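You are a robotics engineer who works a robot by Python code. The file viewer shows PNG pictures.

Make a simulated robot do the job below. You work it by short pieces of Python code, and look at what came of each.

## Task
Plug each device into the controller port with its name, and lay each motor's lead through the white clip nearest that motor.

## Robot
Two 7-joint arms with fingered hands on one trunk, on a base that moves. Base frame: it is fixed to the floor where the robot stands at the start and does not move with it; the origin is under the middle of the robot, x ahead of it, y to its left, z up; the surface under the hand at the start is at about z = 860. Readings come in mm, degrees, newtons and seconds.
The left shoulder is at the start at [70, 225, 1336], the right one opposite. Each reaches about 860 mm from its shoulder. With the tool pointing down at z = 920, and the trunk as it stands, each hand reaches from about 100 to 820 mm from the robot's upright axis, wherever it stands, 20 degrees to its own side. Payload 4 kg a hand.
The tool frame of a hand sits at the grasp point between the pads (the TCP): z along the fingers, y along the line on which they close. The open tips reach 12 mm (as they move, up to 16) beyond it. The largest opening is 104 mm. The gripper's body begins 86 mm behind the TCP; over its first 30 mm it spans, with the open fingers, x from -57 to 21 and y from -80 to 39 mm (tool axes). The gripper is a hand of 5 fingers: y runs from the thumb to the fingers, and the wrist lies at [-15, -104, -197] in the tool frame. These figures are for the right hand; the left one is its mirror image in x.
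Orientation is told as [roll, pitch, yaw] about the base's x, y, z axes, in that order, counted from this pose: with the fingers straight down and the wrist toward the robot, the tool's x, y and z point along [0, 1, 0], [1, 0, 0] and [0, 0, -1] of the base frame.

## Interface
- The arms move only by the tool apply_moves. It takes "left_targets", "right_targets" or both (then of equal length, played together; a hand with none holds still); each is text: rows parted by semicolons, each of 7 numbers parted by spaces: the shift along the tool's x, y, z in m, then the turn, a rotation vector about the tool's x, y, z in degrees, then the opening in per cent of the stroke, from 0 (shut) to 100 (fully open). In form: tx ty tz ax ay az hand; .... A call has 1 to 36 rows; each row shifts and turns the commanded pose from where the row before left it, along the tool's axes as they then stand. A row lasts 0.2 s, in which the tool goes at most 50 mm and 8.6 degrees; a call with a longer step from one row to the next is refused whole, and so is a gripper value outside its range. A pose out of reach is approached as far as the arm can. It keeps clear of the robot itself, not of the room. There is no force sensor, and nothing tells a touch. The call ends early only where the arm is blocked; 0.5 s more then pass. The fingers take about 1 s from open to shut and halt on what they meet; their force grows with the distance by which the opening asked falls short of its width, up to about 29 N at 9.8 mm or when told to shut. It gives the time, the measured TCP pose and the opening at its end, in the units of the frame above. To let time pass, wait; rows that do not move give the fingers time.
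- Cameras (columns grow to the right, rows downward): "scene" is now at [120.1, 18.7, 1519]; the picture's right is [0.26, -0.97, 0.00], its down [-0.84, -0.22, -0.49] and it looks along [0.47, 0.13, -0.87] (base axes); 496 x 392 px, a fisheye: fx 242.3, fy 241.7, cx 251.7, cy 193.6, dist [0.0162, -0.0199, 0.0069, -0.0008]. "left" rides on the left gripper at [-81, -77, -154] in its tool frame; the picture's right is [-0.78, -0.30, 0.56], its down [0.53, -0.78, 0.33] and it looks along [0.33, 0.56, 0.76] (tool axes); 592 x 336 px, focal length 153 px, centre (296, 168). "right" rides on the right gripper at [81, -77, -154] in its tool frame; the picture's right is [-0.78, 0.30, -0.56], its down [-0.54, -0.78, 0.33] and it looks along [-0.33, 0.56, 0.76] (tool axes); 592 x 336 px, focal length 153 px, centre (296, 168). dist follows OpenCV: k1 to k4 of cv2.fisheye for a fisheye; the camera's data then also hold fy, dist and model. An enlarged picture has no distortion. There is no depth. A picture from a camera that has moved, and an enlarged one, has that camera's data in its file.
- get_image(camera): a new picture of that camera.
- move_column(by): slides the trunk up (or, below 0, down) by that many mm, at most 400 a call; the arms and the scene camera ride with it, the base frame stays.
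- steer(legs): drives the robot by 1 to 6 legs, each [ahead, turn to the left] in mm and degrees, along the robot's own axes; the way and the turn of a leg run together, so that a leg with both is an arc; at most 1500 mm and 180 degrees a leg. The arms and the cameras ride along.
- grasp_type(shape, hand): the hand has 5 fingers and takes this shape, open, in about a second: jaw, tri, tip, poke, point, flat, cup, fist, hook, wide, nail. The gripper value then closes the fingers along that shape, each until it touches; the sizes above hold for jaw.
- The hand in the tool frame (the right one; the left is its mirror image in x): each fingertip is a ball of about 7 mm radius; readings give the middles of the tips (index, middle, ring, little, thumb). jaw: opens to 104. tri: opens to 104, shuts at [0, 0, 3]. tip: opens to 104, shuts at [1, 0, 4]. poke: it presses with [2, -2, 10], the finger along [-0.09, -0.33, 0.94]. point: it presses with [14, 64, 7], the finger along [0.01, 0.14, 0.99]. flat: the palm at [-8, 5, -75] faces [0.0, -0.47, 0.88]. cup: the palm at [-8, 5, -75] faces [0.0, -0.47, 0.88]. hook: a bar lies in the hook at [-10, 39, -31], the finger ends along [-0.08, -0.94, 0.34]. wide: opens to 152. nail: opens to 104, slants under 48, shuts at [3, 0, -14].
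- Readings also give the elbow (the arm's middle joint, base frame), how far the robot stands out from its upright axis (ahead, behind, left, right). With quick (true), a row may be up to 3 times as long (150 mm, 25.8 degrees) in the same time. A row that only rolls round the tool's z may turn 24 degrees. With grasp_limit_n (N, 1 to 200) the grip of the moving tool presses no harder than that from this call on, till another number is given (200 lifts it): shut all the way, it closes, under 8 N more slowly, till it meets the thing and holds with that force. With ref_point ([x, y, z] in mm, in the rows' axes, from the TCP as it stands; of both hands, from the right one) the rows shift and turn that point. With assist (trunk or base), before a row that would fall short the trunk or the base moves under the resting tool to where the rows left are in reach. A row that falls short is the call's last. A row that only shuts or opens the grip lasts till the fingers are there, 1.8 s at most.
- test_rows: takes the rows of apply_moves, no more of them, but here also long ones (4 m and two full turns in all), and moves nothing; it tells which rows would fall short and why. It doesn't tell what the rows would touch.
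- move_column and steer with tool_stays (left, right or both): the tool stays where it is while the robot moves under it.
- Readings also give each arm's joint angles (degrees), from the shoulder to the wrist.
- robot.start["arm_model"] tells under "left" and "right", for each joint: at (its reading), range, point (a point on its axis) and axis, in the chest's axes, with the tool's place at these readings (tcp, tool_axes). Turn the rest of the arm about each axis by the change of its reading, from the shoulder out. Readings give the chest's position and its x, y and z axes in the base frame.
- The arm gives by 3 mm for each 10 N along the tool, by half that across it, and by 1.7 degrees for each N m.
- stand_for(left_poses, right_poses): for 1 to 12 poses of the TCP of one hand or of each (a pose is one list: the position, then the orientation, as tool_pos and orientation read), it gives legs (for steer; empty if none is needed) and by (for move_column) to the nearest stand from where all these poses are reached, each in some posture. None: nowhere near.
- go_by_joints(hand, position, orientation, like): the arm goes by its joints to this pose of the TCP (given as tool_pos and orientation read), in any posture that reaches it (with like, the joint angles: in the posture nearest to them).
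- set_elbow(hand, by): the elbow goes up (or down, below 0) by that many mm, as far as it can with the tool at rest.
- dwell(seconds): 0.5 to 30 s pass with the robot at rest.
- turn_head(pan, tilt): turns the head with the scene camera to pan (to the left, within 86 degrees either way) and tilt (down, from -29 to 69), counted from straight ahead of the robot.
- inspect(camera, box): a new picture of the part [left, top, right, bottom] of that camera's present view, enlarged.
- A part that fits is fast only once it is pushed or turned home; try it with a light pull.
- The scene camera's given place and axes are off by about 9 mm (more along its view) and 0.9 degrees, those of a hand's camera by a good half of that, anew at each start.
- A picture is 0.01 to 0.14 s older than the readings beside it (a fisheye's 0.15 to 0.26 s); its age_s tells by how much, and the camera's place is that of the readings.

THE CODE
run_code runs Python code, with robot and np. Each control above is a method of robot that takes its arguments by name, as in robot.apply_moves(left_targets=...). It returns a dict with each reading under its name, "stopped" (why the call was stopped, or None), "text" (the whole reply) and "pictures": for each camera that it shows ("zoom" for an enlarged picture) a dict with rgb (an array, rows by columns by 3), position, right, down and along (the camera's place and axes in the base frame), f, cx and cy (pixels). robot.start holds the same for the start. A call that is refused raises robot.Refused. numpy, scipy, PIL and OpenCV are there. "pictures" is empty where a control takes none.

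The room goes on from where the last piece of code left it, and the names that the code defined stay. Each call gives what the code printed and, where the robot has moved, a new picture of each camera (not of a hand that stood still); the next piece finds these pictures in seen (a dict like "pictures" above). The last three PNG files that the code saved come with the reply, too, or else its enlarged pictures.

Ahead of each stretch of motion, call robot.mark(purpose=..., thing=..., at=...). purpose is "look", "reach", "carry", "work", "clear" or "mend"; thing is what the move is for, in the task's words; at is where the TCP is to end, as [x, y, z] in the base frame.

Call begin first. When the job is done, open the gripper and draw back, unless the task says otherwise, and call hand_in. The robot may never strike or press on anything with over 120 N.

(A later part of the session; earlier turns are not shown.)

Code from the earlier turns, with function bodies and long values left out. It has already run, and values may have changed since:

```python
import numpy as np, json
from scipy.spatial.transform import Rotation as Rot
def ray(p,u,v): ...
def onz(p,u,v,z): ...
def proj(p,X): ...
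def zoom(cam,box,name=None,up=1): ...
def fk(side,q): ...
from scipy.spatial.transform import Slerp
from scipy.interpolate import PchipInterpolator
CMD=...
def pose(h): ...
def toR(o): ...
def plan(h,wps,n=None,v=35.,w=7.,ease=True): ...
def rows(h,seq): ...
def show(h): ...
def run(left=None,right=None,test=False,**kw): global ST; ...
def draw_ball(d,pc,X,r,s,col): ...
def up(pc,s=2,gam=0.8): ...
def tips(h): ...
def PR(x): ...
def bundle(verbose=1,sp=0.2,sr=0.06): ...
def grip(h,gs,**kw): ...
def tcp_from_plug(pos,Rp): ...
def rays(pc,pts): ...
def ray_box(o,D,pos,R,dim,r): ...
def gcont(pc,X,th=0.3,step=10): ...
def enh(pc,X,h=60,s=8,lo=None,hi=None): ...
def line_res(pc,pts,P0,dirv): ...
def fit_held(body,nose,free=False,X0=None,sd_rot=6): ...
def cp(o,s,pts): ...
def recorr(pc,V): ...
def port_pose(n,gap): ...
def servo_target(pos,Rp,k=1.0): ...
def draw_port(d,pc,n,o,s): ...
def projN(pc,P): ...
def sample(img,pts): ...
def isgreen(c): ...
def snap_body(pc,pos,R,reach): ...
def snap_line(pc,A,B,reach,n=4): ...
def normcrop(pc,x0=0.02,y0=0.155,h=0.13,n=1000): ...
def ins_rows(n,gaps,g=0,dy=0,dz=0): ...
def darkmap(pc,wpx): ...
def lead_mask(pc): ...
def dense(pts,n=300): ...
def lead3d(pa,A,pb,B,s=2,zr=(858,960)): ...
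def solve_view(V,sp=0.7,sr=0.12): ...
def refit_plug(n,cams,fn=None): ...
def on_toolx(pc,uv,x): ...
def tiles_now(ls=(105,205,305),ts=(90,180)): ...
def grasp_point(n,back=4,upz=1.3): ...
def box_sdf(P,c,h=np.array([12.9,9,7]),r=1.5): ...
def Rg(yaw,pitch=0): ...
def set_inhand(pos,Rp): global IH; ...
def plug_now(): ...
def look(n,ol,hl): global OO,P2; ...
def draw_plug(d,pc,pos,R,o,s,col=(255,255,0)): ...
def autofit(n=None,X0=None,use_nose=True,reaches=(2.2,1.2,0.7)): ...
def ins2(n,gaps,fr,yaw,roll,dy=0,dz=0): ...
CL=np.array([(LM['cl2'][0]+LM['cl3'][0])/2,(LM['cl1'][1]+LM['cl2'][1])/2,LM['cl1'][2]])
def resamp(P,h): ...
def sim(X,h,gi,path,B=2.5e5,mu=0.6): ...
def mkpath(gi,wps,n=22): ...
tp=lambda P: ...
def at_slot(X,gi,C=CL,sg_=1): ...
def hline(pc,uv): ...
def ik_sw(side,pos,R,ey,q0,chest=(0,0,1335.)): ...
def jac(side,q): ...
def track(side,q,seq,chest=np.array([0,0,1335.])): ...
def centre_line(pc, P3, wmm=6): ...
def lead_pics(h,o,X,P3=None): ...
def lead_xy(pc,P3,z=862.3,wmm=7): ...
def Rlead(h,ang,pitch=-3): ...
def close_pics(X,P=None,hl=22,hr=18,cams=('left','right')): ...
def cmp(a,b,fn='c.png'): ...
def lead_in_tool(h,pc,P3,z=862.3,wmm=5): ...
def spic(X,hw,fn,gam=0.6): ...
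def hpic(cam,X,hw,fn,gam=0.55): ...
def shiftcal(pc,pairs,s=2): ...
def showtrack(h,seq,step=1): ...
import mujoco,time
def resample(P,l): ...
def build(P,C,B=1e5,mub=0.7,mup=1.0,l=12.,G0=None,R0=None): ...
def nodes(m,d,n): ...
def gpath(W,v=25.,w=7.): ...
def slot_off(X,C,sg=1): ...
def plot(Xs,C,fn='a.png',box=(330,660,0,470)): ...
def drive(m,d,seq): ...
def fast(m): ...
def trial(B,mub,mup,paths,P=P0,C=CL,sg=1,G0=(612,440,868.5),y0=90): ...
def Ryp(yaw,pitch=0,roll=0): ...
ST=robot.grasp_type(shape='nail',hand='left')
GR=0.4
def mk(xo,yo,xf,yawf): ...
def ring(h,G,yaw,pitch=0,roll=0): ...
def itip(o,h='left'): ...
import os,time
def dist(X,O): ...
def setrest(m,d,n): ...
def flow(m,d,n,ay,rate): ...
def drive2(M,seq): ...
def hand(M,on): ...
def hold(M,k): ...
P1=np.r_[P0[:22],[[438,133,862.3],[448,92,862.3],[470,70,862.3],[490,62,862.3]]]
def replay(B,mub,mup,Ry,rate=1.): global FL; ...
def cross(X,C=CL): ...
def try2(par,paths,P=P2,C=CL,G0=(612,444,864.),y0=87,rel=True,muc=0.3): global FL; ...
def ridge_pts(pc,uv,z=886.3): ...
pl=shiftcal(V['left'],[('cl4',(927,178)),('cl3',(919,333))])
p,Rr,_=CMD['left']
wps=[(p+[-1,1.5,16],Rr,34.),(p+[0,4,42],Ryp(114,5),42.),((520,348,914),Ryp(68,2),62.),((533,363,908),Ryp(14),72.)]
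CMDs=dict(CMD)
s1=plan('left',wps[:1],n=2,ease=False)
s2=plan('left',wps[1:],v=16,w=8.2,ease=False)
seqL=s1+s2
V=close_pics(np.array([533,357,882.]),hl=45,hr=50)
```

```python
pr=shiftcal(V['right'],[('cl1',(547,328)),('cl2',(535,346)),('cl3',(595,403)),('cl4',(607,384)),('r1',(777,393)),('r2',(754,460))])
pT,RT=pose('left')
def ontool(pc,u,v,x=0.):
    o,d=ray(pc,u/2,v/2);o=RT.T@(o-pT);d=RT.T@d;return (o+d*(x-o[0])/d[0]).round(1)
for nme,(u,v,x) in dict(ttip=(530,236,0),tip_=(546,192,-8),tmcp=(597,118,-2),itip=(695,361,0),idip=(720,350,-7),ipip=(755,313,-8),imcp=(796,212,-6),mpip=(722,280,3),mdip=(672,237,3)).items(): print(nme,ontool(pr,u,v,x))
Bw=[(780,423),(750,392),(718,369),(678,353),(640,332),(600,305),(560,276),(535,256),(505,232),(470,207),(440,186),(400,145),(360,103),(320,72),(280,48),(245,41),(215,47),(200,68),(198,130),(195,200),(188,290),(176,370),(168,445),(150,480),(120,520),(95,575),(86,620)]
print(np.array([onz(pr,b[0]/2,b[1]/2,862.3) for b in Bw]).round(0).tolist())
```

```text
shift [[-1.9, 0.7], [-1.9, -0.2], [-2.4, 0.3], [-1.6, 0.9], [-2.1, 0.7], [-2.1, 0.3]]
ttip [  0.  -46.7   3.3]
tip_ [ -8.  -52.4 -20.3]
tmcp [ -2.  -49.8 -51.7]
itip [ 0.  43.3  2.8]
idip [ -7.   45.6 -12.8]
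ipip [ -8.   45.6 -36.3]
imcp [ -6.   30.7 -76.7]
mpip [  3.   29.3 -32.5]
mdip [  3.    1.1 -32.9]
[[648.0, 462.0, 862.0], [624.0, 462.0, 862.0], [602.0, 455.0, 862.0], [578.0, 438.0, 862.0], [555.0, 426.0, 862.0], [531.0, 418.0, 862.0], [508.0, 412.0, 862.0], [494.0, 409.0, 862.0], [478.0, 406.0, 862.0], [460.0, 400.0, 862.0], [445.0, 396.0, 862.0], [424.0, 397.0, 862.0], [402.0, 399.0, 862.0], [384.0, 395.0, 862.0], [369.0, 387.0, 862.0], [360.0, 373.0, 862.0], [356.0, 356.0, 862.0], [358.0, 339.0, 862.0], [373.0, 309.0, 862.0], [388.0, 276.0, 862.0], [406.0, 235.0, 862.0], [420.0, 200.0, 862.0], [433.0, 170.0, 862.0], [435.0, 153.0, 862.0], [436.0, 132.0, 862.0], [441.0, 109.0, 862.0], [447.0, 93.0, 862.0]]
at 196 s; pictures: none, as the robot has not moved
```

```python
def fingers(o):
    # (y,z) joints of index and thumb in the tool frame for nail opening o (%)
    k=np.clip((o-46)/24,0,1); y=max(5.5,7+0.52*o)
    it=np.array([y,-14+17.5*k]); a=np.radians(22+60*k); idp=it+16*np.array([np.cos(a),-np.sin(a)]); im_=np.array([30.7,-76.7])
    D=idp-im_;L=min(np.linalg.norm(D),66.4);u=D/np.linalg.norm(D);x=(43**2-23.5**2+L*L)/(2*L);ip=im_+x*u+np.sqrt(max(43**2-x*x,0))*np.array([u[1],-u[0]])
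    tt=np.array([-y,-15+18.3*k]); b=np.radians(10+65*k); tip_=tt+24.4*np.array([-np.cos(b),-np.sin(b)]); c=np.radians(70+25*k+0.3*min(o,46)*(1-k)); tm=tip_+31.5*np.array([-np.cos(c),-np.sin(c)])
    return it,idp,ip,im_,tt,tip_,tm
def caps(o,h='left'):
    it,idp,ip,im_,tt,tp,tm=fingers(o);x0=-3*(1-min(o/55,1));P=lambda a,x=x0:np.array([x,a[0],a[1]])
    C=[(P(it),P(idp),7),(P(idp),P(ip),7.5),(P(ip),P(im_,-6),8.5),(P(tt),P(tp),7.3),(P(tp),P(tm),9),(P(tm),np.array([0,-35,-100.]),15)]
    for a,b,c,d_ in (((11,31,-77),(11,29.3,-32.5),(11,1,-33),(8.8,-4.3,-47)),((28,28,-82),(28,27,-41),(26,0,-42),(24.4,-6.7,-56)),((47,22,-85),(44,18,-50),(40,-2,-50),(35.9,-7.4,-62))):
        C+=[(np.array(a,float),np.array(b,float),8.5),(np.array(b,float),np.array(c,float),8),(np.array(c,float),np.array(d_,float),7)]
    C+=[(np.array([44,20,-90.]),np.array([40,-60,-140.]),16),(np.array([15,-104,-197.]),np.array([15,-70,-150.]),48),(np.array([-81,-77,-154.]),np.array([-81,-77,-155.]),26)]
    s=np.array([1 if h=='left' else -1,1,1]);return [(a*s,b*s,r) for a,b,r in C]
def boxd(X,lo,hi): return np.linalg.norm(np.maximum(np.maximum(np.array(lo)-X,X-np.array(hi)),0),axis=1)
def clear(p,R,o,h,My):
    dm=dw=db=1e9
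    for a,b,r in caps(o,h):
        X=p+(R@(a+(b-a)*np.linspace(0,1,7)[:,None]).T).T
        dm=min(dm,(np.minimum.reduce([boxd(X,(652,My-21.5,860),(695,My+21.5,905)),boxd(X,(662,My-11,860),(684,My+11,930)),boxd(X,(644,My-5,860),(652,My+5,878)),boxd(X,(633.5,My-40,860),(712,My+40,863)),boxd(X,(703,My-35,860),(708,My+35,967))])-r).min())
        dw=min(dw,(550-X[:,1]-r).min());db=min(db,(X[:,2]-r-860).min())
    return dm,dw,db
print(np.round(fingers(0.4),1).tolist(),np.round(fingers(72),1).tolist())
for yaw,pit,rol in ((-90,0,30),(-90,0,-30),(-75,8,30),(-70,5,35),(-65,5,40),(-60,0,40),(-60,8,35),(-55,0,45),(-50,5,40),(-70,10,40)):
    R_=Ryp(yaw,pit,rol);G=np.array([616,443.7,868.5]);p_=G-R_@np.array([-3,0,-14.5])
    print(yaw,pit,rol,'clear motor/wall/bench',np.round(clear(p_,R_,13,'left',442),1),'wrist',np.round(p_+R_@[15,-104,-197]))
```

```text
[[7.2, -14.0], [22.0, -20.0], [40.3, -34.8], [30.7, -76.7], [-7.2, -15.0], [-31.2, -19.2], [-41.9, -48.9]] [[44.4, 3.5], [46.7, -12.3], [43.4, -35.6], [30.7, -76.7], [-44.4, 3.3], [-50.8, -20.3], [-48.0, -51.6]]
-90 0 30 clear motor/wall/bench [ 10.5 -45.7   1.4] wrist [ 540.  548. 1036.]
-90 0 -30 clear motor/wall/bench [-16.  -45.7   0.7] wrist [ 723.  548. 1018.]
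-75 8 30 clear motor/wall/bench [ 6.2  0.9 -0.5] wrist [ 522.  501. 1048.]
-70 5 35 clear motor/wall/bench [5.3 4.8 0.3] wrist [ 501.  497. 1037.]
-65 5 40 clear motor/wall/bench [ 3.6 20.1  0.4] wrist [ 484.  482. 1028.]
-60 0 40 clear motor/wall/bench [ 4.1 20.   1.6] wrist [ 474.  482. 1020.]
-60 8 35 clear motor/wall/bench [ 0.7 33.3 -0.4] wrist [ 498.  469. 1041.]
-55 0 45 clear motor/wall/bench [ 3.1 39.8  1.6] wrist [ 461.  462. 1010.]
-50 5 40 clear motor/wall/bench [ 0.3 55.6  0.4] wrist [ 479.  446. 1028.]
-70 10 40 clear motor/wall/bench [ 4.1 22.2 -0.8] wrist [ 493.  480. 1036.]
at 196 s; pictures: none, as the robot has not moved
```

```python
RGN=np.array([-3,0,-14.5])
def rg(h): return RGN*np.array([1 if h=='left' else -1,1,1])
def ringp(h,G,yaw,pit=0,rol=0,o=None):
    R_=Ryp(yaw,pit,rol);return (np.array(G,float)-R_@rg(h)+[0,0,2.3],R_,GR if o is None else o)
wps=[ringp('left',(570,410,925),-25,0,20,35.),ringp('left',(614,443.7,897),-62,2,40,13.),ringp('left',(616,443.7,868.5),-62,2,40,13.),ringp('left',(530,412,895),-55,12,20),ringp('left',(500,335,895),-50,20,5),((533,357,875),Ryp(20),72.),((533,357,872),Ryp(76),72.)]
sq=plan('left',wps,v=25,w=8)
print(len(sq));o_=showtrack('left',sq,2)
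```

```text
46
0 [536. 369. 910.] [  8.  34.  -8.  99.  19. -66.  23.] el [ 126.  408. 1066.] wr [ 430.  358. 1106.]
2 [543. 381. 912.] [  9.  37. -10.  97.  23. -63.  16.] el [ 130.  423. 1077.] wr [ 434.  371. 1107.]
4 [552. 393. 914.] [ 10.  41. -12.  95.  28. -58.   7.] el [ 135.  438. 1091.] wr [ 440.  385. 1107.]
6 [562. 406. 915.] [ 13.  44. -15.  92.  33. -54.  -4.] el [ 141.  451. 1105.] wr [ 448.  399. 1106.]
8 [574. 418. 915.] [ 16.  47. -19.  88.  40. -49. -18.] el [ 149.  462. 1119.] wr [ 456.  414. 1105.]
10 [591. 431. 912.] [ 18.  49. -23.  83.  49. -41. -34.] el [ 154.  471. 1131.] wr [ 461.  435. 1094.]
12 [610. 443. 905.] [ 21.  51. -28.  76.  64. -33. -59.] el [ 166.  474. 1140.] wr [ 470.  459. 1079.]
14 [623. 449. 893.] [ 24.  49. -29.  68.  83. -32. -91.] el [ 175.  467. 1136.] wr [ 476.  480. 1058.]
16 [625. 449. 862.] [ 25.  45. -29.  61.  86. -32. -99.] el [ 187.  452. 1125.] wr [ 482.  481. 1031.]
18 [582. 438. 875.] [ 24.  52. -34.  73.  73. -39. -72.] el [ 170.  478. 1148.] wr [ 469.  463. 1066.]
20 [535. 418. 885.] [ 22.  56. -35.  84.  66. -49. -53.] el [ 158.  493. 1163.] wr [ 455.  439. 1093.]
22 [510. 370. 885.] [ 25.  54. -38.  89.  60. -59. -38.] el [ 170.  483. 1154.] wr [ 462.  390. 1102.]
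24 [500. 342. 884.] [ 27.  50. -39.  88.  59. -67. -28.] el [ 186.  469. 1144.] wr [ 475.  364. 1105.]
26 [505. 344. 882.] [ 23.  50. -36.  91.  53. -62. -12.] el [ 170.  472. 1139.] wr [ 460.  366. 1100.]
28 [513. 348. 880.] [ 19.  50. -32.  93.  45. -60.   3.] el [ 159.  469. 1131.] wr [ 449.  364. 1094.]
30 [522. 352. 878.] [ 16.  47. -29.  94.  35. -59.  18.] el [ 150.  461. 1118.] wr [ 442.  359. 1087.]
32 [530. 356. 876.] [ 13.  44. -25.  95.  25. -60.  32.] el [ 142.  448. 1102.] wr [ 436.  350. 1079.]
34 [533. 357. 875.] [ 10.  40. -22.  96.  15. -63.  45.] el [ 134.  431. 1085.] wr [ 430.  337. 1073.]
36 [533. 357. 874.] [ 11.  35. -20.  95.   7. -71.  55.] el [ 140.  408. 1069.] wr [ 436.  315. 1071.]
38 [533. 357. 873.] [ 12.  30. -19.  94.  -0. -78.  64.] el [ 149.  386. 1058.] wr [ 446.  297. 1071.]
40 [533. 357. 873.] [ 14.  26. -19.  92.  -6. -85.  71.] el [ 161.  366. 1050.] wr [ 459.  282. 1070.]
42 [533. 357. 872.] [ 16.  23. -18.  89. -10. -90.  77.] el [ 173.  348. 1046.] wr [ 473.  270. 1070.]
44 [533. 357. 872.] [ 18.  20. -17.  86. -13. -94.  83.] el [ 185.  333. 1045.] wr [ 487.  262. 1069.]
45 [533. 357. 872.] [ 19.  19. -17.  84. -14. -96.  85.] el [ 191.  326. 1045.] wr [ 493.  259. 1069.]
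at 196 s; pictures: none, as the robot has not moved
```

```python
def swivel(side,q,P,R,ey,chest=np.array([0,0,1335.])):
    q=np.array(q,float)
    for it in range(200):
        J,a,b=jac(side,q);e=np.concatenate([P-chest-a,Rot.from_matrix(R@b.T).as_rotvec()*200])
        N=np.linalg.svd(J)[2][-1];y0=fk(side,q)[2][3][1];y1=fk(side,q+N)[2][3][1]
        q=q+np.linalg.pinv(J)@e*0.5+N*np.clip((ey-y0)/(y1-y0+1e-9),-3,3)*0.5
    return q,fk(side,q)[2][3]+chest
for ey in (420,380,340):
    q,e=swivel('left',o_[16][0],sq[16][0],sq[16][1],ey);print(ey,np.round(q),np.round(e))
q,e=swivel('left',ST['left_joint angles'],CMD['left'][0],CMD['left'][1],320);print(np.round(q),np.round(e))
o2=track('left',q,sq)
for i in range(0,len(sq),3): print(i,np.round(o2[i][0]),np.round(o2[i][1]))
```

```text
420 [  21.   37.  -11.   61.   73.  -42. -102.] [ 183.  420. 1094.]
380 [  20.   28.    6.   61.   61.  -51. -108.] [ 190.  380. 1069.]
340 [  23.   19.   20.   61.   49.  -58. -114.] [ 206.  340. 1057.]
[  7.  16.   8.  99.  10. -72.   9.] [ 130.  320. 1024.]
0 [  8.  18.   7.  99.  12. -71.   6.] [ 131.  329. 1027.]
3 [  9.  24.   5.  96.  19. -67.  -6.] [ 134.  359. 1040.]
6 [ 10.  30.   1.  92.  27. -62. -20.] [ 141.  389. 1057.]
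9 [ 13.  35.  -3.  86.  38. -54. -39.] [ 148.  415. 1076.]
12 [ 16.  39.  -9.  76.  57. -44. -69.] [ 161.  432. 1094.]
15 [  20.   38.  -11.   63.   75.  -41. -103.] [ 178.  425. 1095.]
18 [ 17.  42. -14.  73.  62. -49. -78.] [ 161.  443. 1104.]
21 [ 15.  44. -16.  86.  54. -65. -53.] [ 149.  452. 1108.]
24 [ 19.  39. -20.  88.  49. -77. -36.] [ 172.  428. 1095.]
27 [ 13.  37. -14.  92.  40. -71. -17.] [ 148.  420. 1080.]
30 [  9.  32.  -8.  94.  27. -68.   2.] [ 135.  398. 1061.]
33 [  7.  25.  -4.  95.  13. -67.  20.] [ 125.  365. 1041.]
36 [  7.  18.  -1.  95.  -3. -71.  36.] [ 129.  324. 1025.]
39 [ 10.  11.  -0.  93. -16. -78.  49.] [ 146.  289. 1020.]
42 [ 14.   6.   1.  89. -26. -84.  60.] [ 166.  263. 1021.]
45 [ 17.   3.   2.  84. -33. -90.  70.] [ 186.  244. 1026.]
at 196 s; pictures: none, as the robot has not moved
```

```python
def capq(a,b):
    z=(b-a)/np.linalg.norm(b-a);x=np.array([1.,0,0]);x=x-z*(x@z);x/=np.linalg.norm(x);return np.array([x,np.cross(z,x),z]).T
MOV=[0,1,3,4]
def frames(p,R,o,h):
    C=caps(o,h);out=[(p+R@C[i][0],R@capq(C[i][0],C[i][1])) for i in MOV];return out+[(p,R)]
def build3(P,C,h,pose0,B=8e5,mub=0.8,mup=0.8,muc=0.4,l=12.):
    X=resample(P,l);X[:,2]=np.maximum(X[:,2],862.3);n=len(X)-1;rho=0.025;EI=B*1e-9*rho*9.81;k=EI/(l/1e3);s='';f=lambda v:' '.join(str(float(x)/1e3) for x in v)
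    for i in range(n):
        j='' if i==0 else f'<joint type="ball" stiffness="{k}" damping="{k*0.03}" armature="2e-7"/>'
        s+=f'<body name="c{i}" pos="{f(X[0]) if i==0 else f([l,0,0])}" {"quat=\'0 0 0 1\'" if i==0 else ""}>{"<site name=\'s1\'/>" if i==n-1 else ""}{j}<geom type="capsule" fromto="0 0 0 {l/1e3} 0 0" size="0.00225" mass="{rho*l/1e3}" contype="1" conaffinity="2" friction="0.05"/>'
    s+='</body>'*n;cx,cy=C[0]/1e3,C[1]/1e3;E=f'contype="2" conaffinity="0" friction="{muc}"'
    cl=f'<geom type="box" pos="{cx} {cy} 0.86175" size="0.024 0.015 0.00175" {E}/>'
    for sg in (1,-1): cl+=f'<geom type="box" pos="{cx+sg*0.007} {cy} 0.872" size="0.0023 0.015 0.0090" {E}/><geom type="box" pos="{cx+sg*0.007} {cy} 0.8813" euler="0 45 0" size="0.0017 0.015 0.0017" {E}/>'
    Cs=caps(pose0[2],h);F=frames(*pose0,h);hb='';eq='';A=f'contype="2" conaffinity="0" friction="{mup}"'
    for i,(pp,RR) in enumerate(F):
        hp=f'pos="{f(pp)}" quat="{" ".join(map(str,Rot.from_matrix(RR).as_quat()[[3,0,1,2]]))}"'
        if i<4: a,b,r=Cs[MOV[i]];g=f'<geom type="capsule" fromto="0 0 0 0 0 {np.linalg.norm(b-a)/1e3}" size="{r/1e3}" {A}/>'
        else: g=''.join(f'<geom type="capsule" fromto="{f(a)} {f(b)}" size="{r/1e3}" {A}/>' for a,b,r in [Cs[2],Cs[5]]+Cs[6:15])
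        hb+=f'<body name="m{i}" mocap="true" {hp}/><body name="h{i}" {hp} gravcomp="1"><freejoint/><inertial pos="0 0 0" mass="2" diaginertia="0.01 0.01 0.01"/>{g}</body>';eq+=f'<weld body1="m{i}" body2="h{i}" solref="0.02 1"/>'
    xml=f'''<mujoco><option timestep="0.002" integrator="Euler" cone="pyramidal" impratio="5" iterations="15"/><default><geom solref="0.005 1" solimp="0.95 0.99 0.001"/></default><worldbody><geom type="plane" pos="0 0 0.86" size="2 2 1" contype="2" conaffinity="0" friction="{mub}"/>{cl}{s}{hb}<body name="end" mocap="true" pos="{f(X[-2])}"><site name="s2"/></body></worldbody><equality>{eq}<connect site1="s1" site2="s2"/></equality></mujoco>'''
    m=mujoco.MjModel.from_xml_string(xml);d=mujoco.MjData(m);Rw=Rot.from_euler('z',180,degrees=True).as_matrix()
    for i in range(1,n):
        t=Rw.T@(X[i+1]-X[i]);t/=np.linalg.norm(t);ax=np.cross([1,0,0],t);rv=ax/(np.linalg.norm(ax)+1e-12)*np.arccos(np.clip(t[0],-1,1));r=Rot.from_rotvec(rv)
        d.qpos[4*(i-1):4*i]=r.as_quat()[[3,0,1,2]];Rw=Rw@r.as_matrix()
    setrest(m,d,n);mujoco.mj_forward(m,d);return dict(m=m,d=d,n=n,h=h,last=pose0)
def drive3(M,seq):
    m,d=M['m'],M['d']
    for p1,R1,o1 in seq:
        p0,R0_,o0=M['last'];Rs=Slerp([0,1],Rot.from_matrix([R0_,R1]))(np.arange(1,11)/10).as_matrix()
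        for k in range(10):
            t=(k+1)/10
            for i,(pp,RR) in enumerate(frames(p0+(p1-p0)*t-[0,0,2.3],Rs[k],o0+(o1-o0)*t,M['h'])): d.mocap_pos[i]=pp/1e3;d.mocap_quat[i]=Rot.from_matrix(RR).as_quat()[[3,0,1,2]]
            mujoco.mj_step(m,d,10)
        M['last']=(p1,R1,o1)
    return nodes(m,d,M['n']).copy()
def planfrom(h,start,wps,**kw):
    sv=CMD[h];CMD[h]=list(start);s=plan(h,wps,**kw);CMD[h]=sv;return s
def thumbp(h,T,yaw,pit,rol,o):
    R_=Ryp(yaw,pit,rol);tt=caps(o,h)[3][0];return (np.array(T,float)-R_@tt+[0,0,2.3],R_,o)
def tpath(h,W,n):
    W=np.array(W,float);c=np.arange(len(W));return [thumbp(h,q[:3],*q[3:]) for q in PchipInterpolator(c,W)(np.linspace(0,c[-1],n+1)[1:])]
def prof(X,C,sg=1):
    Y=dense(X[:26],1500);out=[]
    for y in (43,15,0,-15,-43):
        Z=Y[np.abs(Y[:,0]-C[0])<45];i=np.hypot((Z[:,1]-(C[1]+y*sg))*4,(Z[:,0]-C[0])*0.5).argmin();out.append((int(round(Z[i,0]-C[0])),int(round(Z[i,2]))))
    return out
P3=np.r_[[[644.5,441.5,873],[630,443,873.2],[612,445,872.5],[590,445,868]],P1[4:]]
def simP(par,pit=20,verbose=True,zT=874):
    p0=ringp('left',(612,445,864),-62,2,40);M=build3(P3,CL,'left',(p0[0]-[0,0,2.3],p0[1],p0[2]),*par);M['last']=p0;Xs=[]
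    s=planfrom('left',p0,[ringp('left',(575,436,886),-60,8,30),ringp('left',(520,402,902),-55,pit*0.7,18),ringp('left',(497,340,900),-50,pit,10)],v=18,w=6);Xs.append(drive3(M,s))
    T=s[-1][0]-[0,0,2.3]+s[-1][1]@caps(GR)[3][0]
    s=tpath('left',[[*T,-50,pit,10,GR],[496,341,zT+8,-48,pit,6,20],[496,340,zT,-40,pit/2,0,50],[497,339,zT,-25,0,0,72]],10);Xs.append(drive3(M,s))
    s=tpath('left',[[497,339,zT,-25,0,0,72],[497,337,zT+1,30,0,0,72]],8);Xs.append(drive3(M,s))
    s=tpath('left',[[497,337,zT+1,30,0,0,72],[508,321,zT,55,0,0,72],[523,314,zT-1,77,0,0,72]],8);Xs.append(drive3(M,s))
    s=tpath('left',[[523,314,zT-1,77,0,0,72],[523,314,868,77,0,0,72]],3);Xs.append(drive3(M,s))
    print(par,[cross(X) for X in Xs[:3]],prof(Xs[3],CL),prof(Xs[4],CL));return Xs,M
t0=time.time();Xs,M=simP((8e5,0.8,0.8,0.4));print(time.time()-t0)
plot(Xs,CL,'a.png',box=(330,660,50,470))
```

```text
(800000.0, 0.8, 0.8, 0.4) ['off 2 z 896 hd 217', 'off -6 z 887 hd 217', 'off -10 z 886 hd 219'] [(0, 874), (-3, 875), (-1, 875), (0, 874), (0, 872)] [(0, 866), (-2, 868), (-2, 868), (-2, 866), (-15, 862)]
31.66055130958557
at 196 s; pictures: a.png
```

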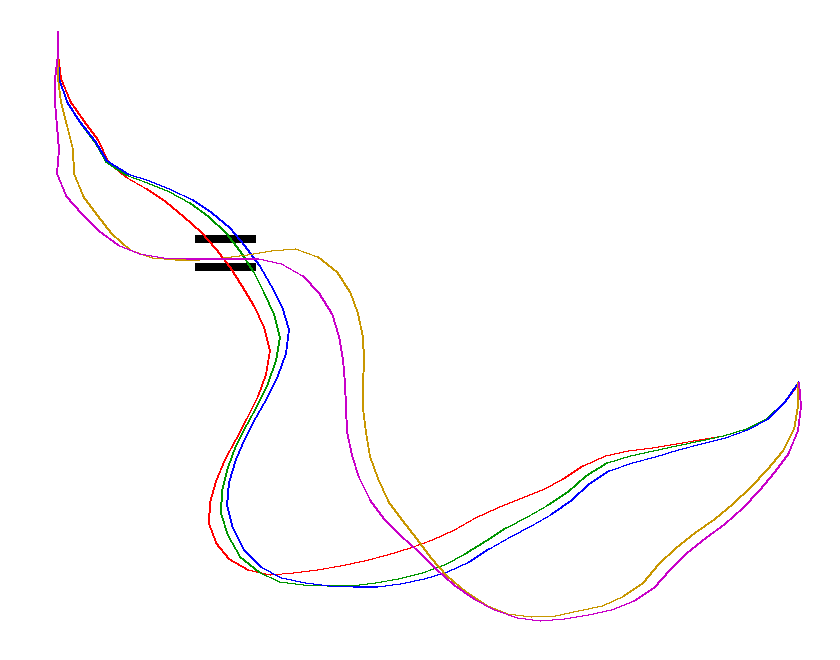

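```python
t0=time.time();out_=[]
for par,pit,zT in (((8e5,0.8,1.4,0.8),20,870),((8e5,0.8,0.4,0.3),20,870),((4e5,0.6,1.0,0.6),15,870)):
    Xs,M=simP(par,pit,zT=zT);out_+=Xs[2:4]
print(time.time()-t0)
plot(out_,CL,'a.png',box=(330,660,50,470))
```

```text
(800000.0, 0.8, 1.4, 0.8) ['off 3 z 897 hd 218', 'off -6 z 887 hd 218', 'off -8 z 886 hd 221'] [(0, 877), (-3, 879), (-2, 879), (-1, 879), (0, 878)] [(-1, 876), (-2, 879), (-1, 879), (1, 877), (0, 874)]
(800000.0, 0.8, 0.4, 0.3) ['off 2 z 896 hd 217', 'off -4 z 887 hd 217', 'off -9 z 886 hd 220'] [(1, 866), (-3, 867), (-2, 867), (-1, 866), (-3, 862)] [(1, 862), (-2, 866), (-1, 867), (0, 866), (-1, 862)]
(400000.0, 0.6, 1.0, 0.6) ['off 3 z 898 hd 217', 'off -6 z 886 hd 218', 'off -8 z 886 hd 221'] [(0, 873), (-3, 872), (-2, 871), (0, 871), (0, 869)] [(-1, 872), (-3, 871), (-1, 870), (2, 869), (2, 867)]
106.12586188316345
at 196 s; pictures: a.png
```

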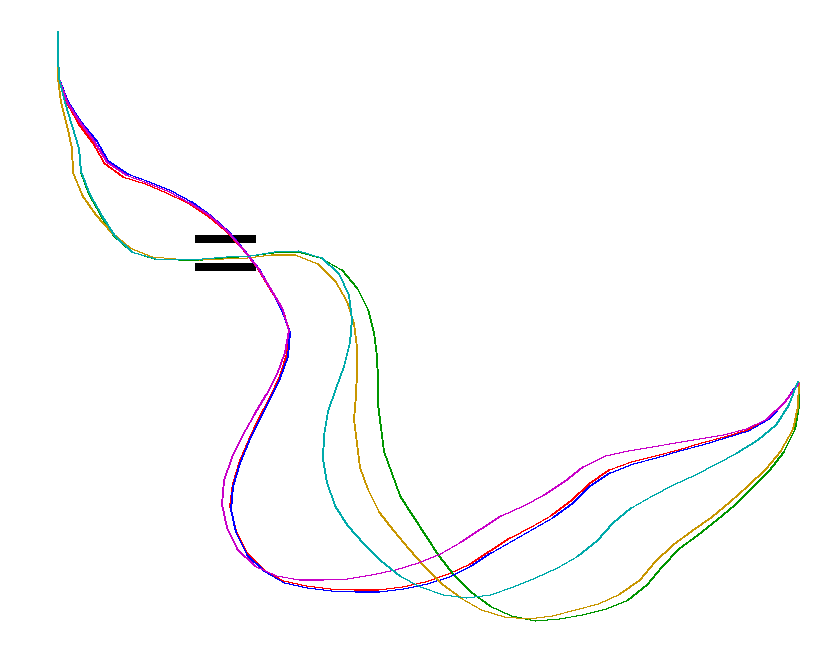

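```python
wps=[ringp('left',(568,408,928),-25,0,20,35.),ringp('left',(613,443.7,897),-62,2,40,13.)]
seqL=plan('left',wps,v=25,w=8)
print(len(seqL),np.round([clear(a-[0,0,2.3],b,c,'left',442) for a,b,c in seqL]).min(0))
robot.mark(purpose="mend",thing="RAIL motor's lead, sprung off the clip",at=[float(x) for x in seqL[-1][0]])
ST=robot.set_elbow(hand='left',by=-35);print(ST['stopped'],ST['left_elbow'],ST['left_joint angles']);show('left')
o_=showtrack('left',seqL,4)
r_=robot.test_rows(left_targets=rows('left',seqL));print(r_['text'][:300])
if 'every row is in reach' in r_['text'] and max(x[1][1] for x in o_)<450:
    run(left=seqL,grasp_limit_n=20);print(ST['left_elbow'])
    V=close_pics(np.array([615,443,872.]),hl=36,hr=18)
```

```text
15 [21. 20. 30.]
None [129.1, 332.9, 1029.0] [6.8, 18.5, 6.1, 99.3, 11.5, -71.1, 11.4]
left pos [533.4 362.6 905.8] ori [-0.1, 0.0, 14.0] open 73.2 err [ 0.4 -0.4 -2.2] [-0.1  -0.02 -0.  ] q [6.8, 18.5, 6.1, 99.3, 11.5, -71.1, 11.4] tips [-0.2, 43.7, 3.8] [-0.2, -45.2, 3.3]
0 [536. 368. 910.] [  7.  20.   5.  99.  13. -71.   8.] el [ 129.  341. 1031.] wr [ 430.  358. 1107.]
4 [554. 396. 917.] [  9.  29.   1.  94.  25. -64. -11.] el [ 136.  387. 1055.] wr [ 441.  388. 1110.]
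8 [582. 424. 916.] [ 12.  38.  -6.  87.  41. -52. -40.] el [ 145.  427. 1085.] wr [ 455.  426. 1100.]
12 [611. 444. 899.] [ 17.  42. -13.  74.  65. -40. -80.] el [ 159.  443. 1103.] wr [ 467.  467. 1068.]
14 [623. 449. 890.] [ 19.  41. -13.  67.  75. -40. -99.] el [ 172.  439. 1104.] wr [ 475.  483. 1054.]
every row is in reach
left fingertips at the last pose, as now bent (base frame): [[646.0, 412.0, 883.0], [600.0, 440.0, 930.0], [606.0, 446.0, 947.0], [610.0, 449.0, 959.0], [604.0, 490.0, 887.0]]
t 200.3 stopped None chest [0.8, 0.5, 1336.6]
left pos [622.6 448.9 886.8] ori [39.9, 2.2, -62.2] open 14.5 err [-0.5 -0.5 -3.3] [ 0.13  0.18 -0.2 ] q [19.4, 41.9, -14.8, 66.6, 76.4, -39.5, -98.9] tips [-4.2, 10.1, -15.2] [-2.6, -14.4, -16.2]
[172.5, 442.6, 1108.2]
at 200 s; pictures: scene, left, a.png, b.png
```

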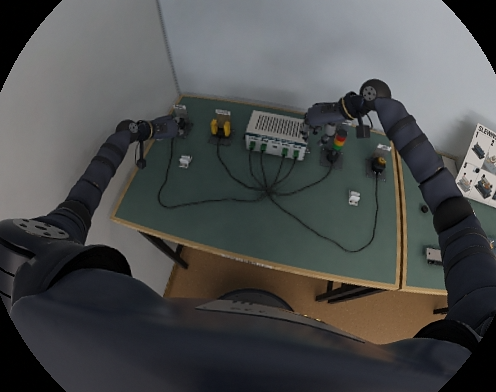

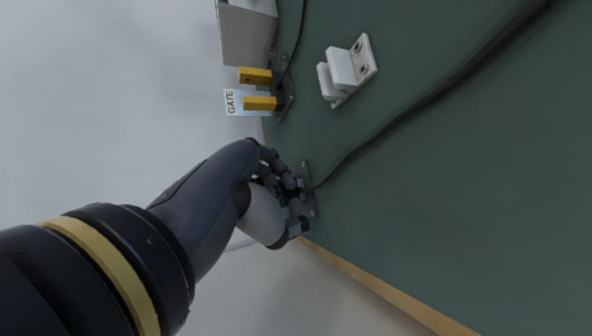

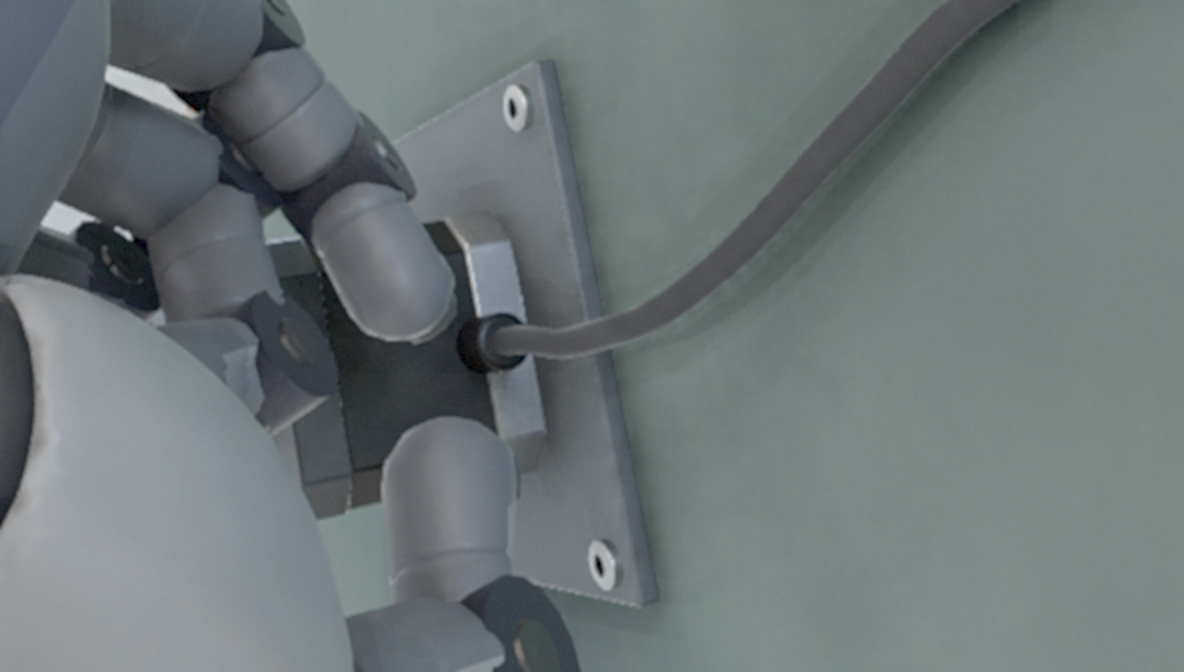

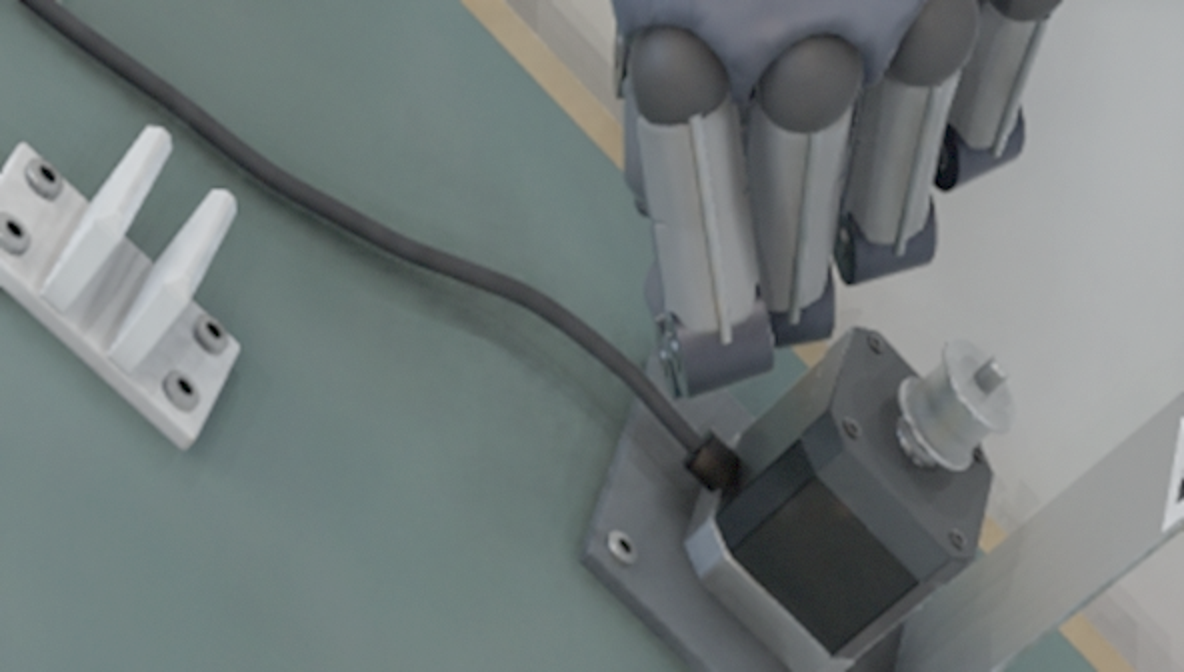

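```python
pl=shiftcal(V['left'],[('r2',(514,107)),('r1',(601,565))])
pr=shiftcal(V['right'],[('r2',(622,547)),('cl3',(183,388)),('cl4',(212,333))])
A=[(500,341),(525,341),(550,343),(575,341),(600,334),(630,324),(660,310),(700,281),(750,237),(810,172)]
B=[(700,447),(670,414),(640,383),(610,355),(580,330),(550,309),(520,292),(480,276),(440,261),(400,246),(350,223),(300,194),(250,159)]
L3=lead3d(pl,A,pr,B,zr=(858,895));print(L3.round(1));print(np.round(tips('left'),1)[[0,4]])
im,d=up(pl,2,0.55)
for t in tips('left')[[0,4]]: draw_ball(d,pl,t) if False else None
for t in tips('left')[[0,4]]:
    u=proj(pl,t)*2;r=7*pl['f']*2/((t-pl['position'])@pl['along']);d.ellipse([u[0]-r,u[1]-r,u[0]+r,u[1]+r],outline=(255,255,0))
im.save('a.png')
for gx in (613,616,619):
    a,b,c=ringp('left',(gx,444.3,868.3),-62,2,40,13.);print(gx,np.round(clear(a-[0,0,2.3],b,13,'left',442),1))
```

```text
shift [[-2.2, -1.9], [-2.1, -2.8]]
shift [[-5.8, -0.1], [-5.2, -0.5], [-5.2, 0.1]]
[[643.7 442.1 873.2   0.2]
 [634.5 442.5 873.5   0.3]
 [627.7 443.3 873.    0.2]
 [620.6 443.5 872.8   0.3]
 [613.7 443.  872.5   0.5]
 [606.8 442.3 871.8   0.5]
 [600.6 441.2 870.8   0.6]
 [593.3 438.6 869.    0.5]
 [584.  434.8 867.2   0.4]
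 [573.3 429.4 865.5   0.2]]
[[616.  433.6 895.4]
 [605.1 455.5 898.1]]
Traceback (most recent call last):
  File "code189", line 8, in <module>
    for t in tips('left')[[0,4]]: draw_ball(d,pl,t) if False else None
             ~~~~~~~~~~~~^^^^^^^
TypeError: list indices must be integers or slices, not list
at 200 s; pictures: none, as the robot has not moved
```

```python
for gx in (614,617,620):
    a,b,c=ringp('left',(gx,443.7,868.3),-62,0,40,13.);print(gx,np.round(clear(a-[0,0,2.3],b,13,'left',442),1))
Pq,Rn,_=ringp('left',(616.5,443.7,869.3),-62,0,40,13.)
p0=CMD['left'][0].copy()
seq=[(Pq+np.array([p0[0]-Pq[0],0,0])*k+[0,0,dz],Ryp(-62,2*k,40),13.) for k,dz in ((0.75,21),(0.45,12),(0.2,5),(0.05,1.2),(0,0))]
robot.mark(purpose="reach",thing="RAIL motor's lead",at=[float(x) for x in Pq])
run(left=seq,grasp_limit_n=8);print(ST['left_elbow'],np.round(tips('left'),1)[[0,4]])
V=close_pics(np.array([615,443,870.]),hl=30,hr=18)
```

```text
614 [ 5.7 15.1  1.4]
617 [ 3.6 15.1  1.4]
620 [ 1.3 15.1  1.4]
t 201.7 stopped None chest [0.7, 0.4, 1336.6]
left pos [626.6 449.3 860.2] ori [39.8, -0.2, -62.3] open 13.2 err [-0.2  0.1 -2.2] [-0.27  0.08 -0.3 ] q [20.7, 38.2, -13.1, 59.0, 82.5, -38.7, -109.3] tips [-2.4, 14.0, -12.7] [-1.7, -15.0, -15.0]
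[179.7, 426.4, 1096.4] [[624.3 432.3 868.5]
 [610.  457.5 870.6]]
at 202 s; pictures: scene, left, a.png, b.png
```

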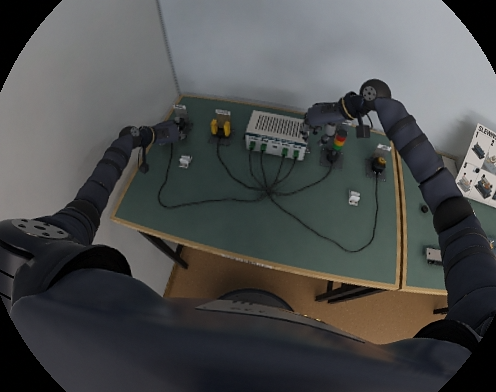

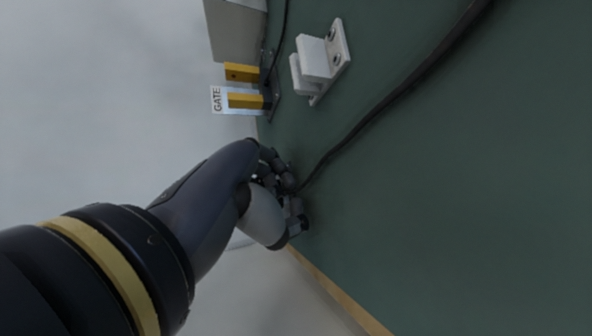

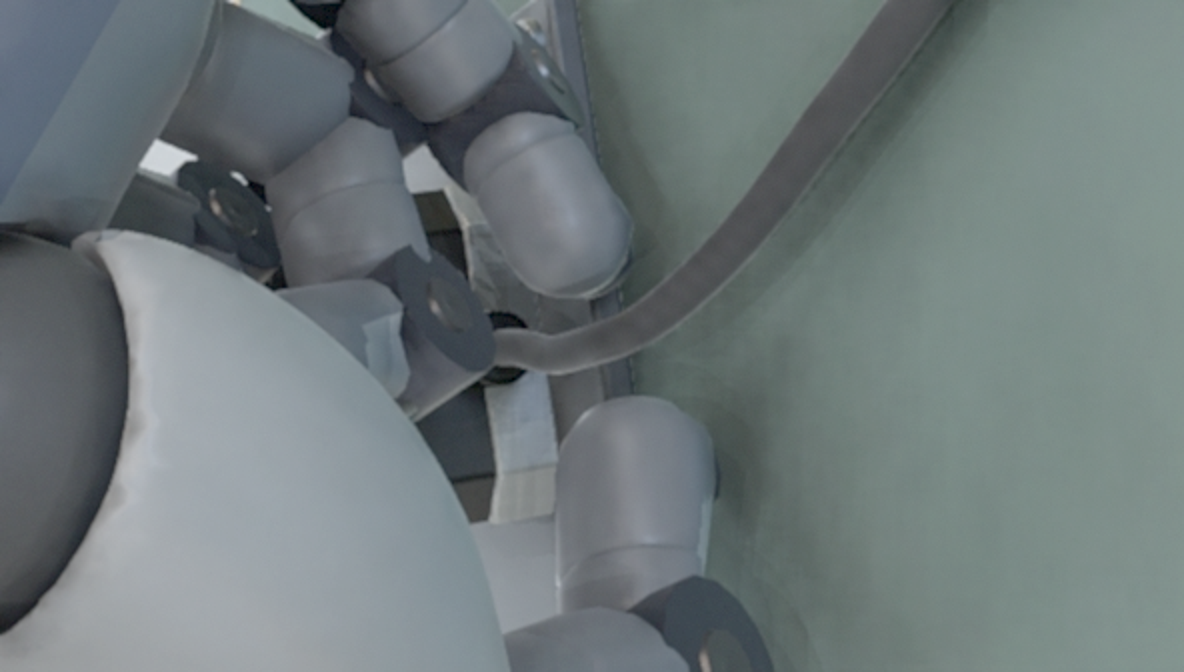

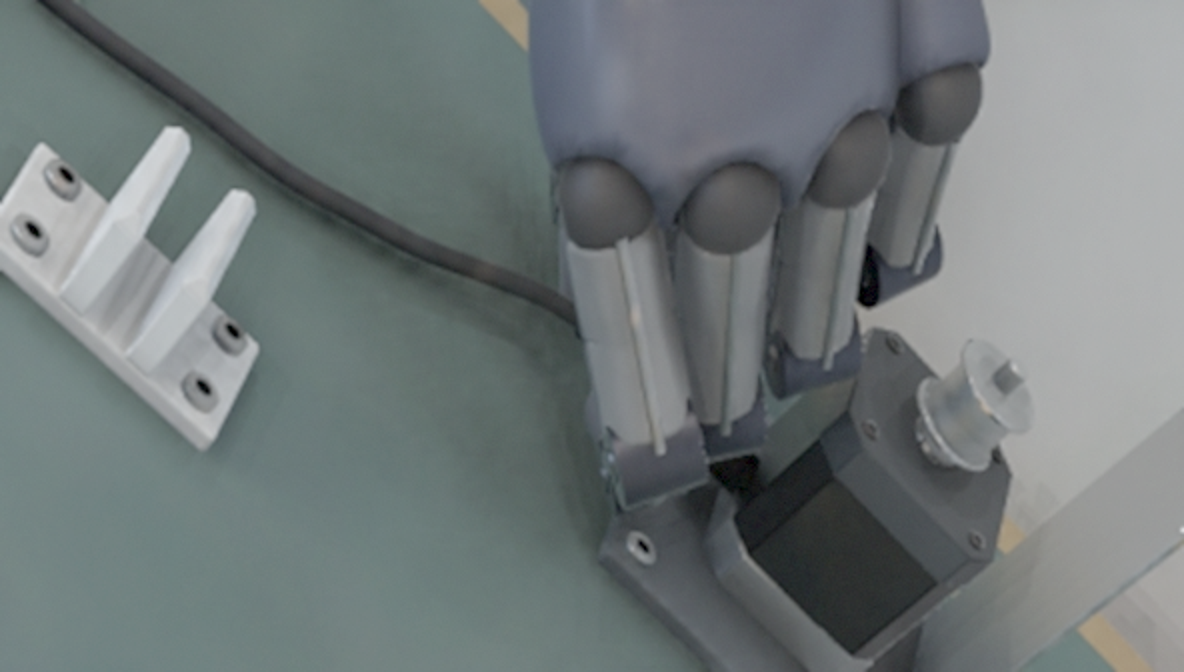

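```python
Pq,Rn,_=ringp('left',(616.5,442.8,868.0),-62,-1,40,13.)
run(left=[(Pq,Rn,9.5),(Pq,Rn,6)],grasp_limit_n=8);print(np.round(tips('left'),1)[[0,4]])
run(left=[(Pq+np.array([-11,-0.8,-0.2])*t,Rn,GR) for t in (0.02,0.05,0.1,0.16,0.24,0.34,0.46,0.6,0.75,0.9,1.0)],grasp_limit_n=2)
print(np.round(tips('left'),1)[[0,4]])
V=close_pics(np.array([606,443,870.]),hl=30,hr=18)
```

```text
t 202.9 stopped None chest [0.7, 0.5, 1336.6]
left pos [625.9 448.8 858.8] ori [39.5, -0.7, -62.2] open 5.8 err [-0.9  0.7 -2.3] [ 0.03  0.58 -0.21] q [20.5, 37.8, -12.8, 58.7, 83.2, -38.8, -110.1] tips [-3.6, 8.1, -14.7] [-2.9, -9.5, -15.8]
[[618.9 436.1 868. ]
 [610.5 451.6 869. ]]
t 205.4 stopped None chest [0.8, 0.0, 1336.6]
left pos [619.1 446.3 861.6] ori [39.8, -0.8, -62.0] open 0.1 err [ 3.3 -1.   0.7] [ 0.08  0.27 -0.  ] q [18.4, 38.7, -12.2, 61.4, 82.9, -38.1, -108.5] tips [-3.6, 6.5, -11.4] [-2.3, -6.1, -14.1]
[[613.2 435.9 868.1]
 [606.6 446.7 870.9]]
at 205 s; pictures: scene, left, a.png, b.png
```

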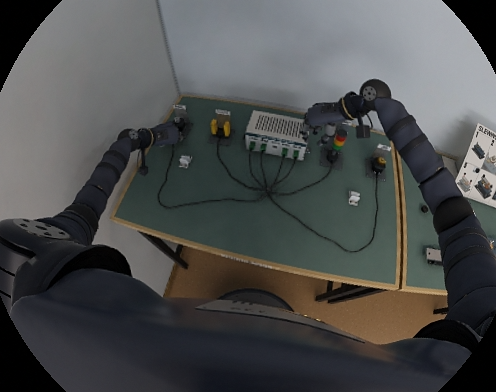

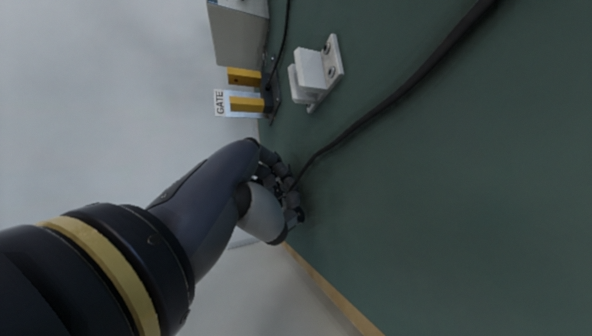

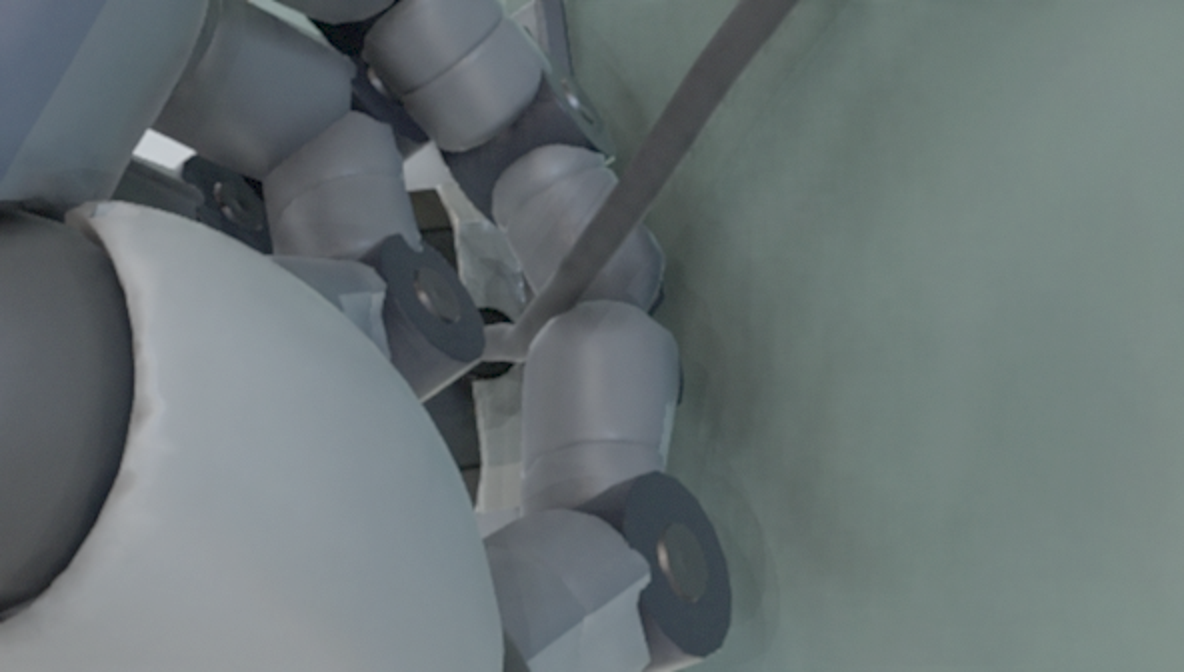

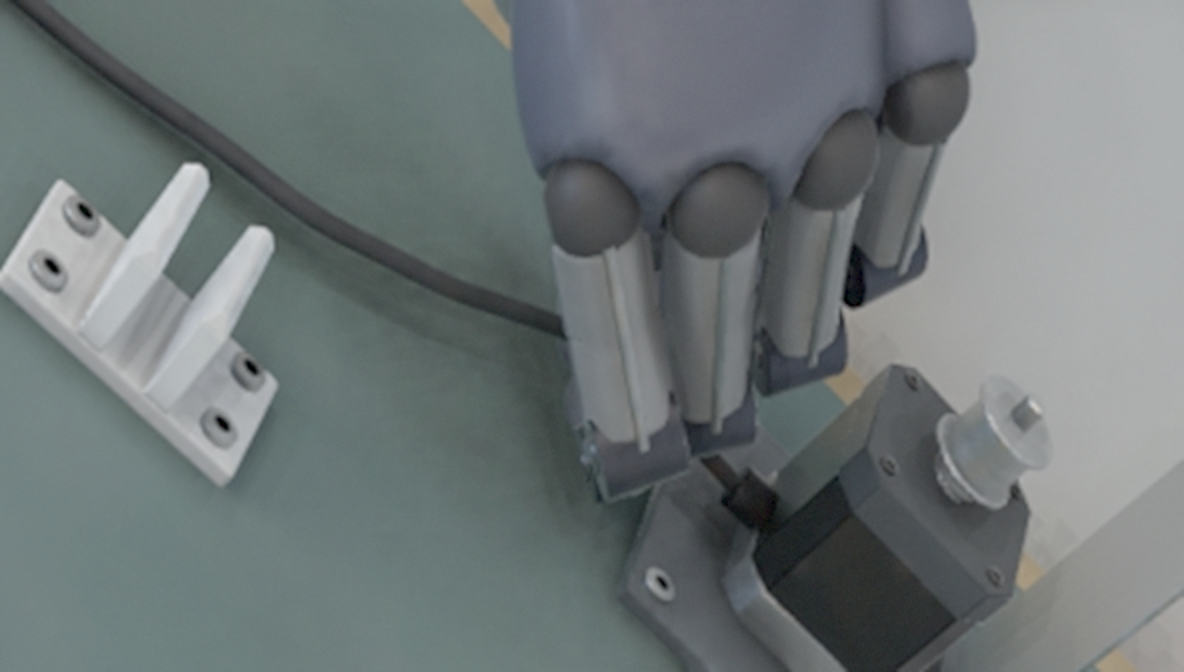

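```python
z_=zoom('left',[270,172,326,208]);im,d=up(z_,2,0.5);im.save('a.png')
ps=spic(np.array([606,443,872.]),16,'c.png')
```

```text
at 205 s; pictures: a.png, c.png
```

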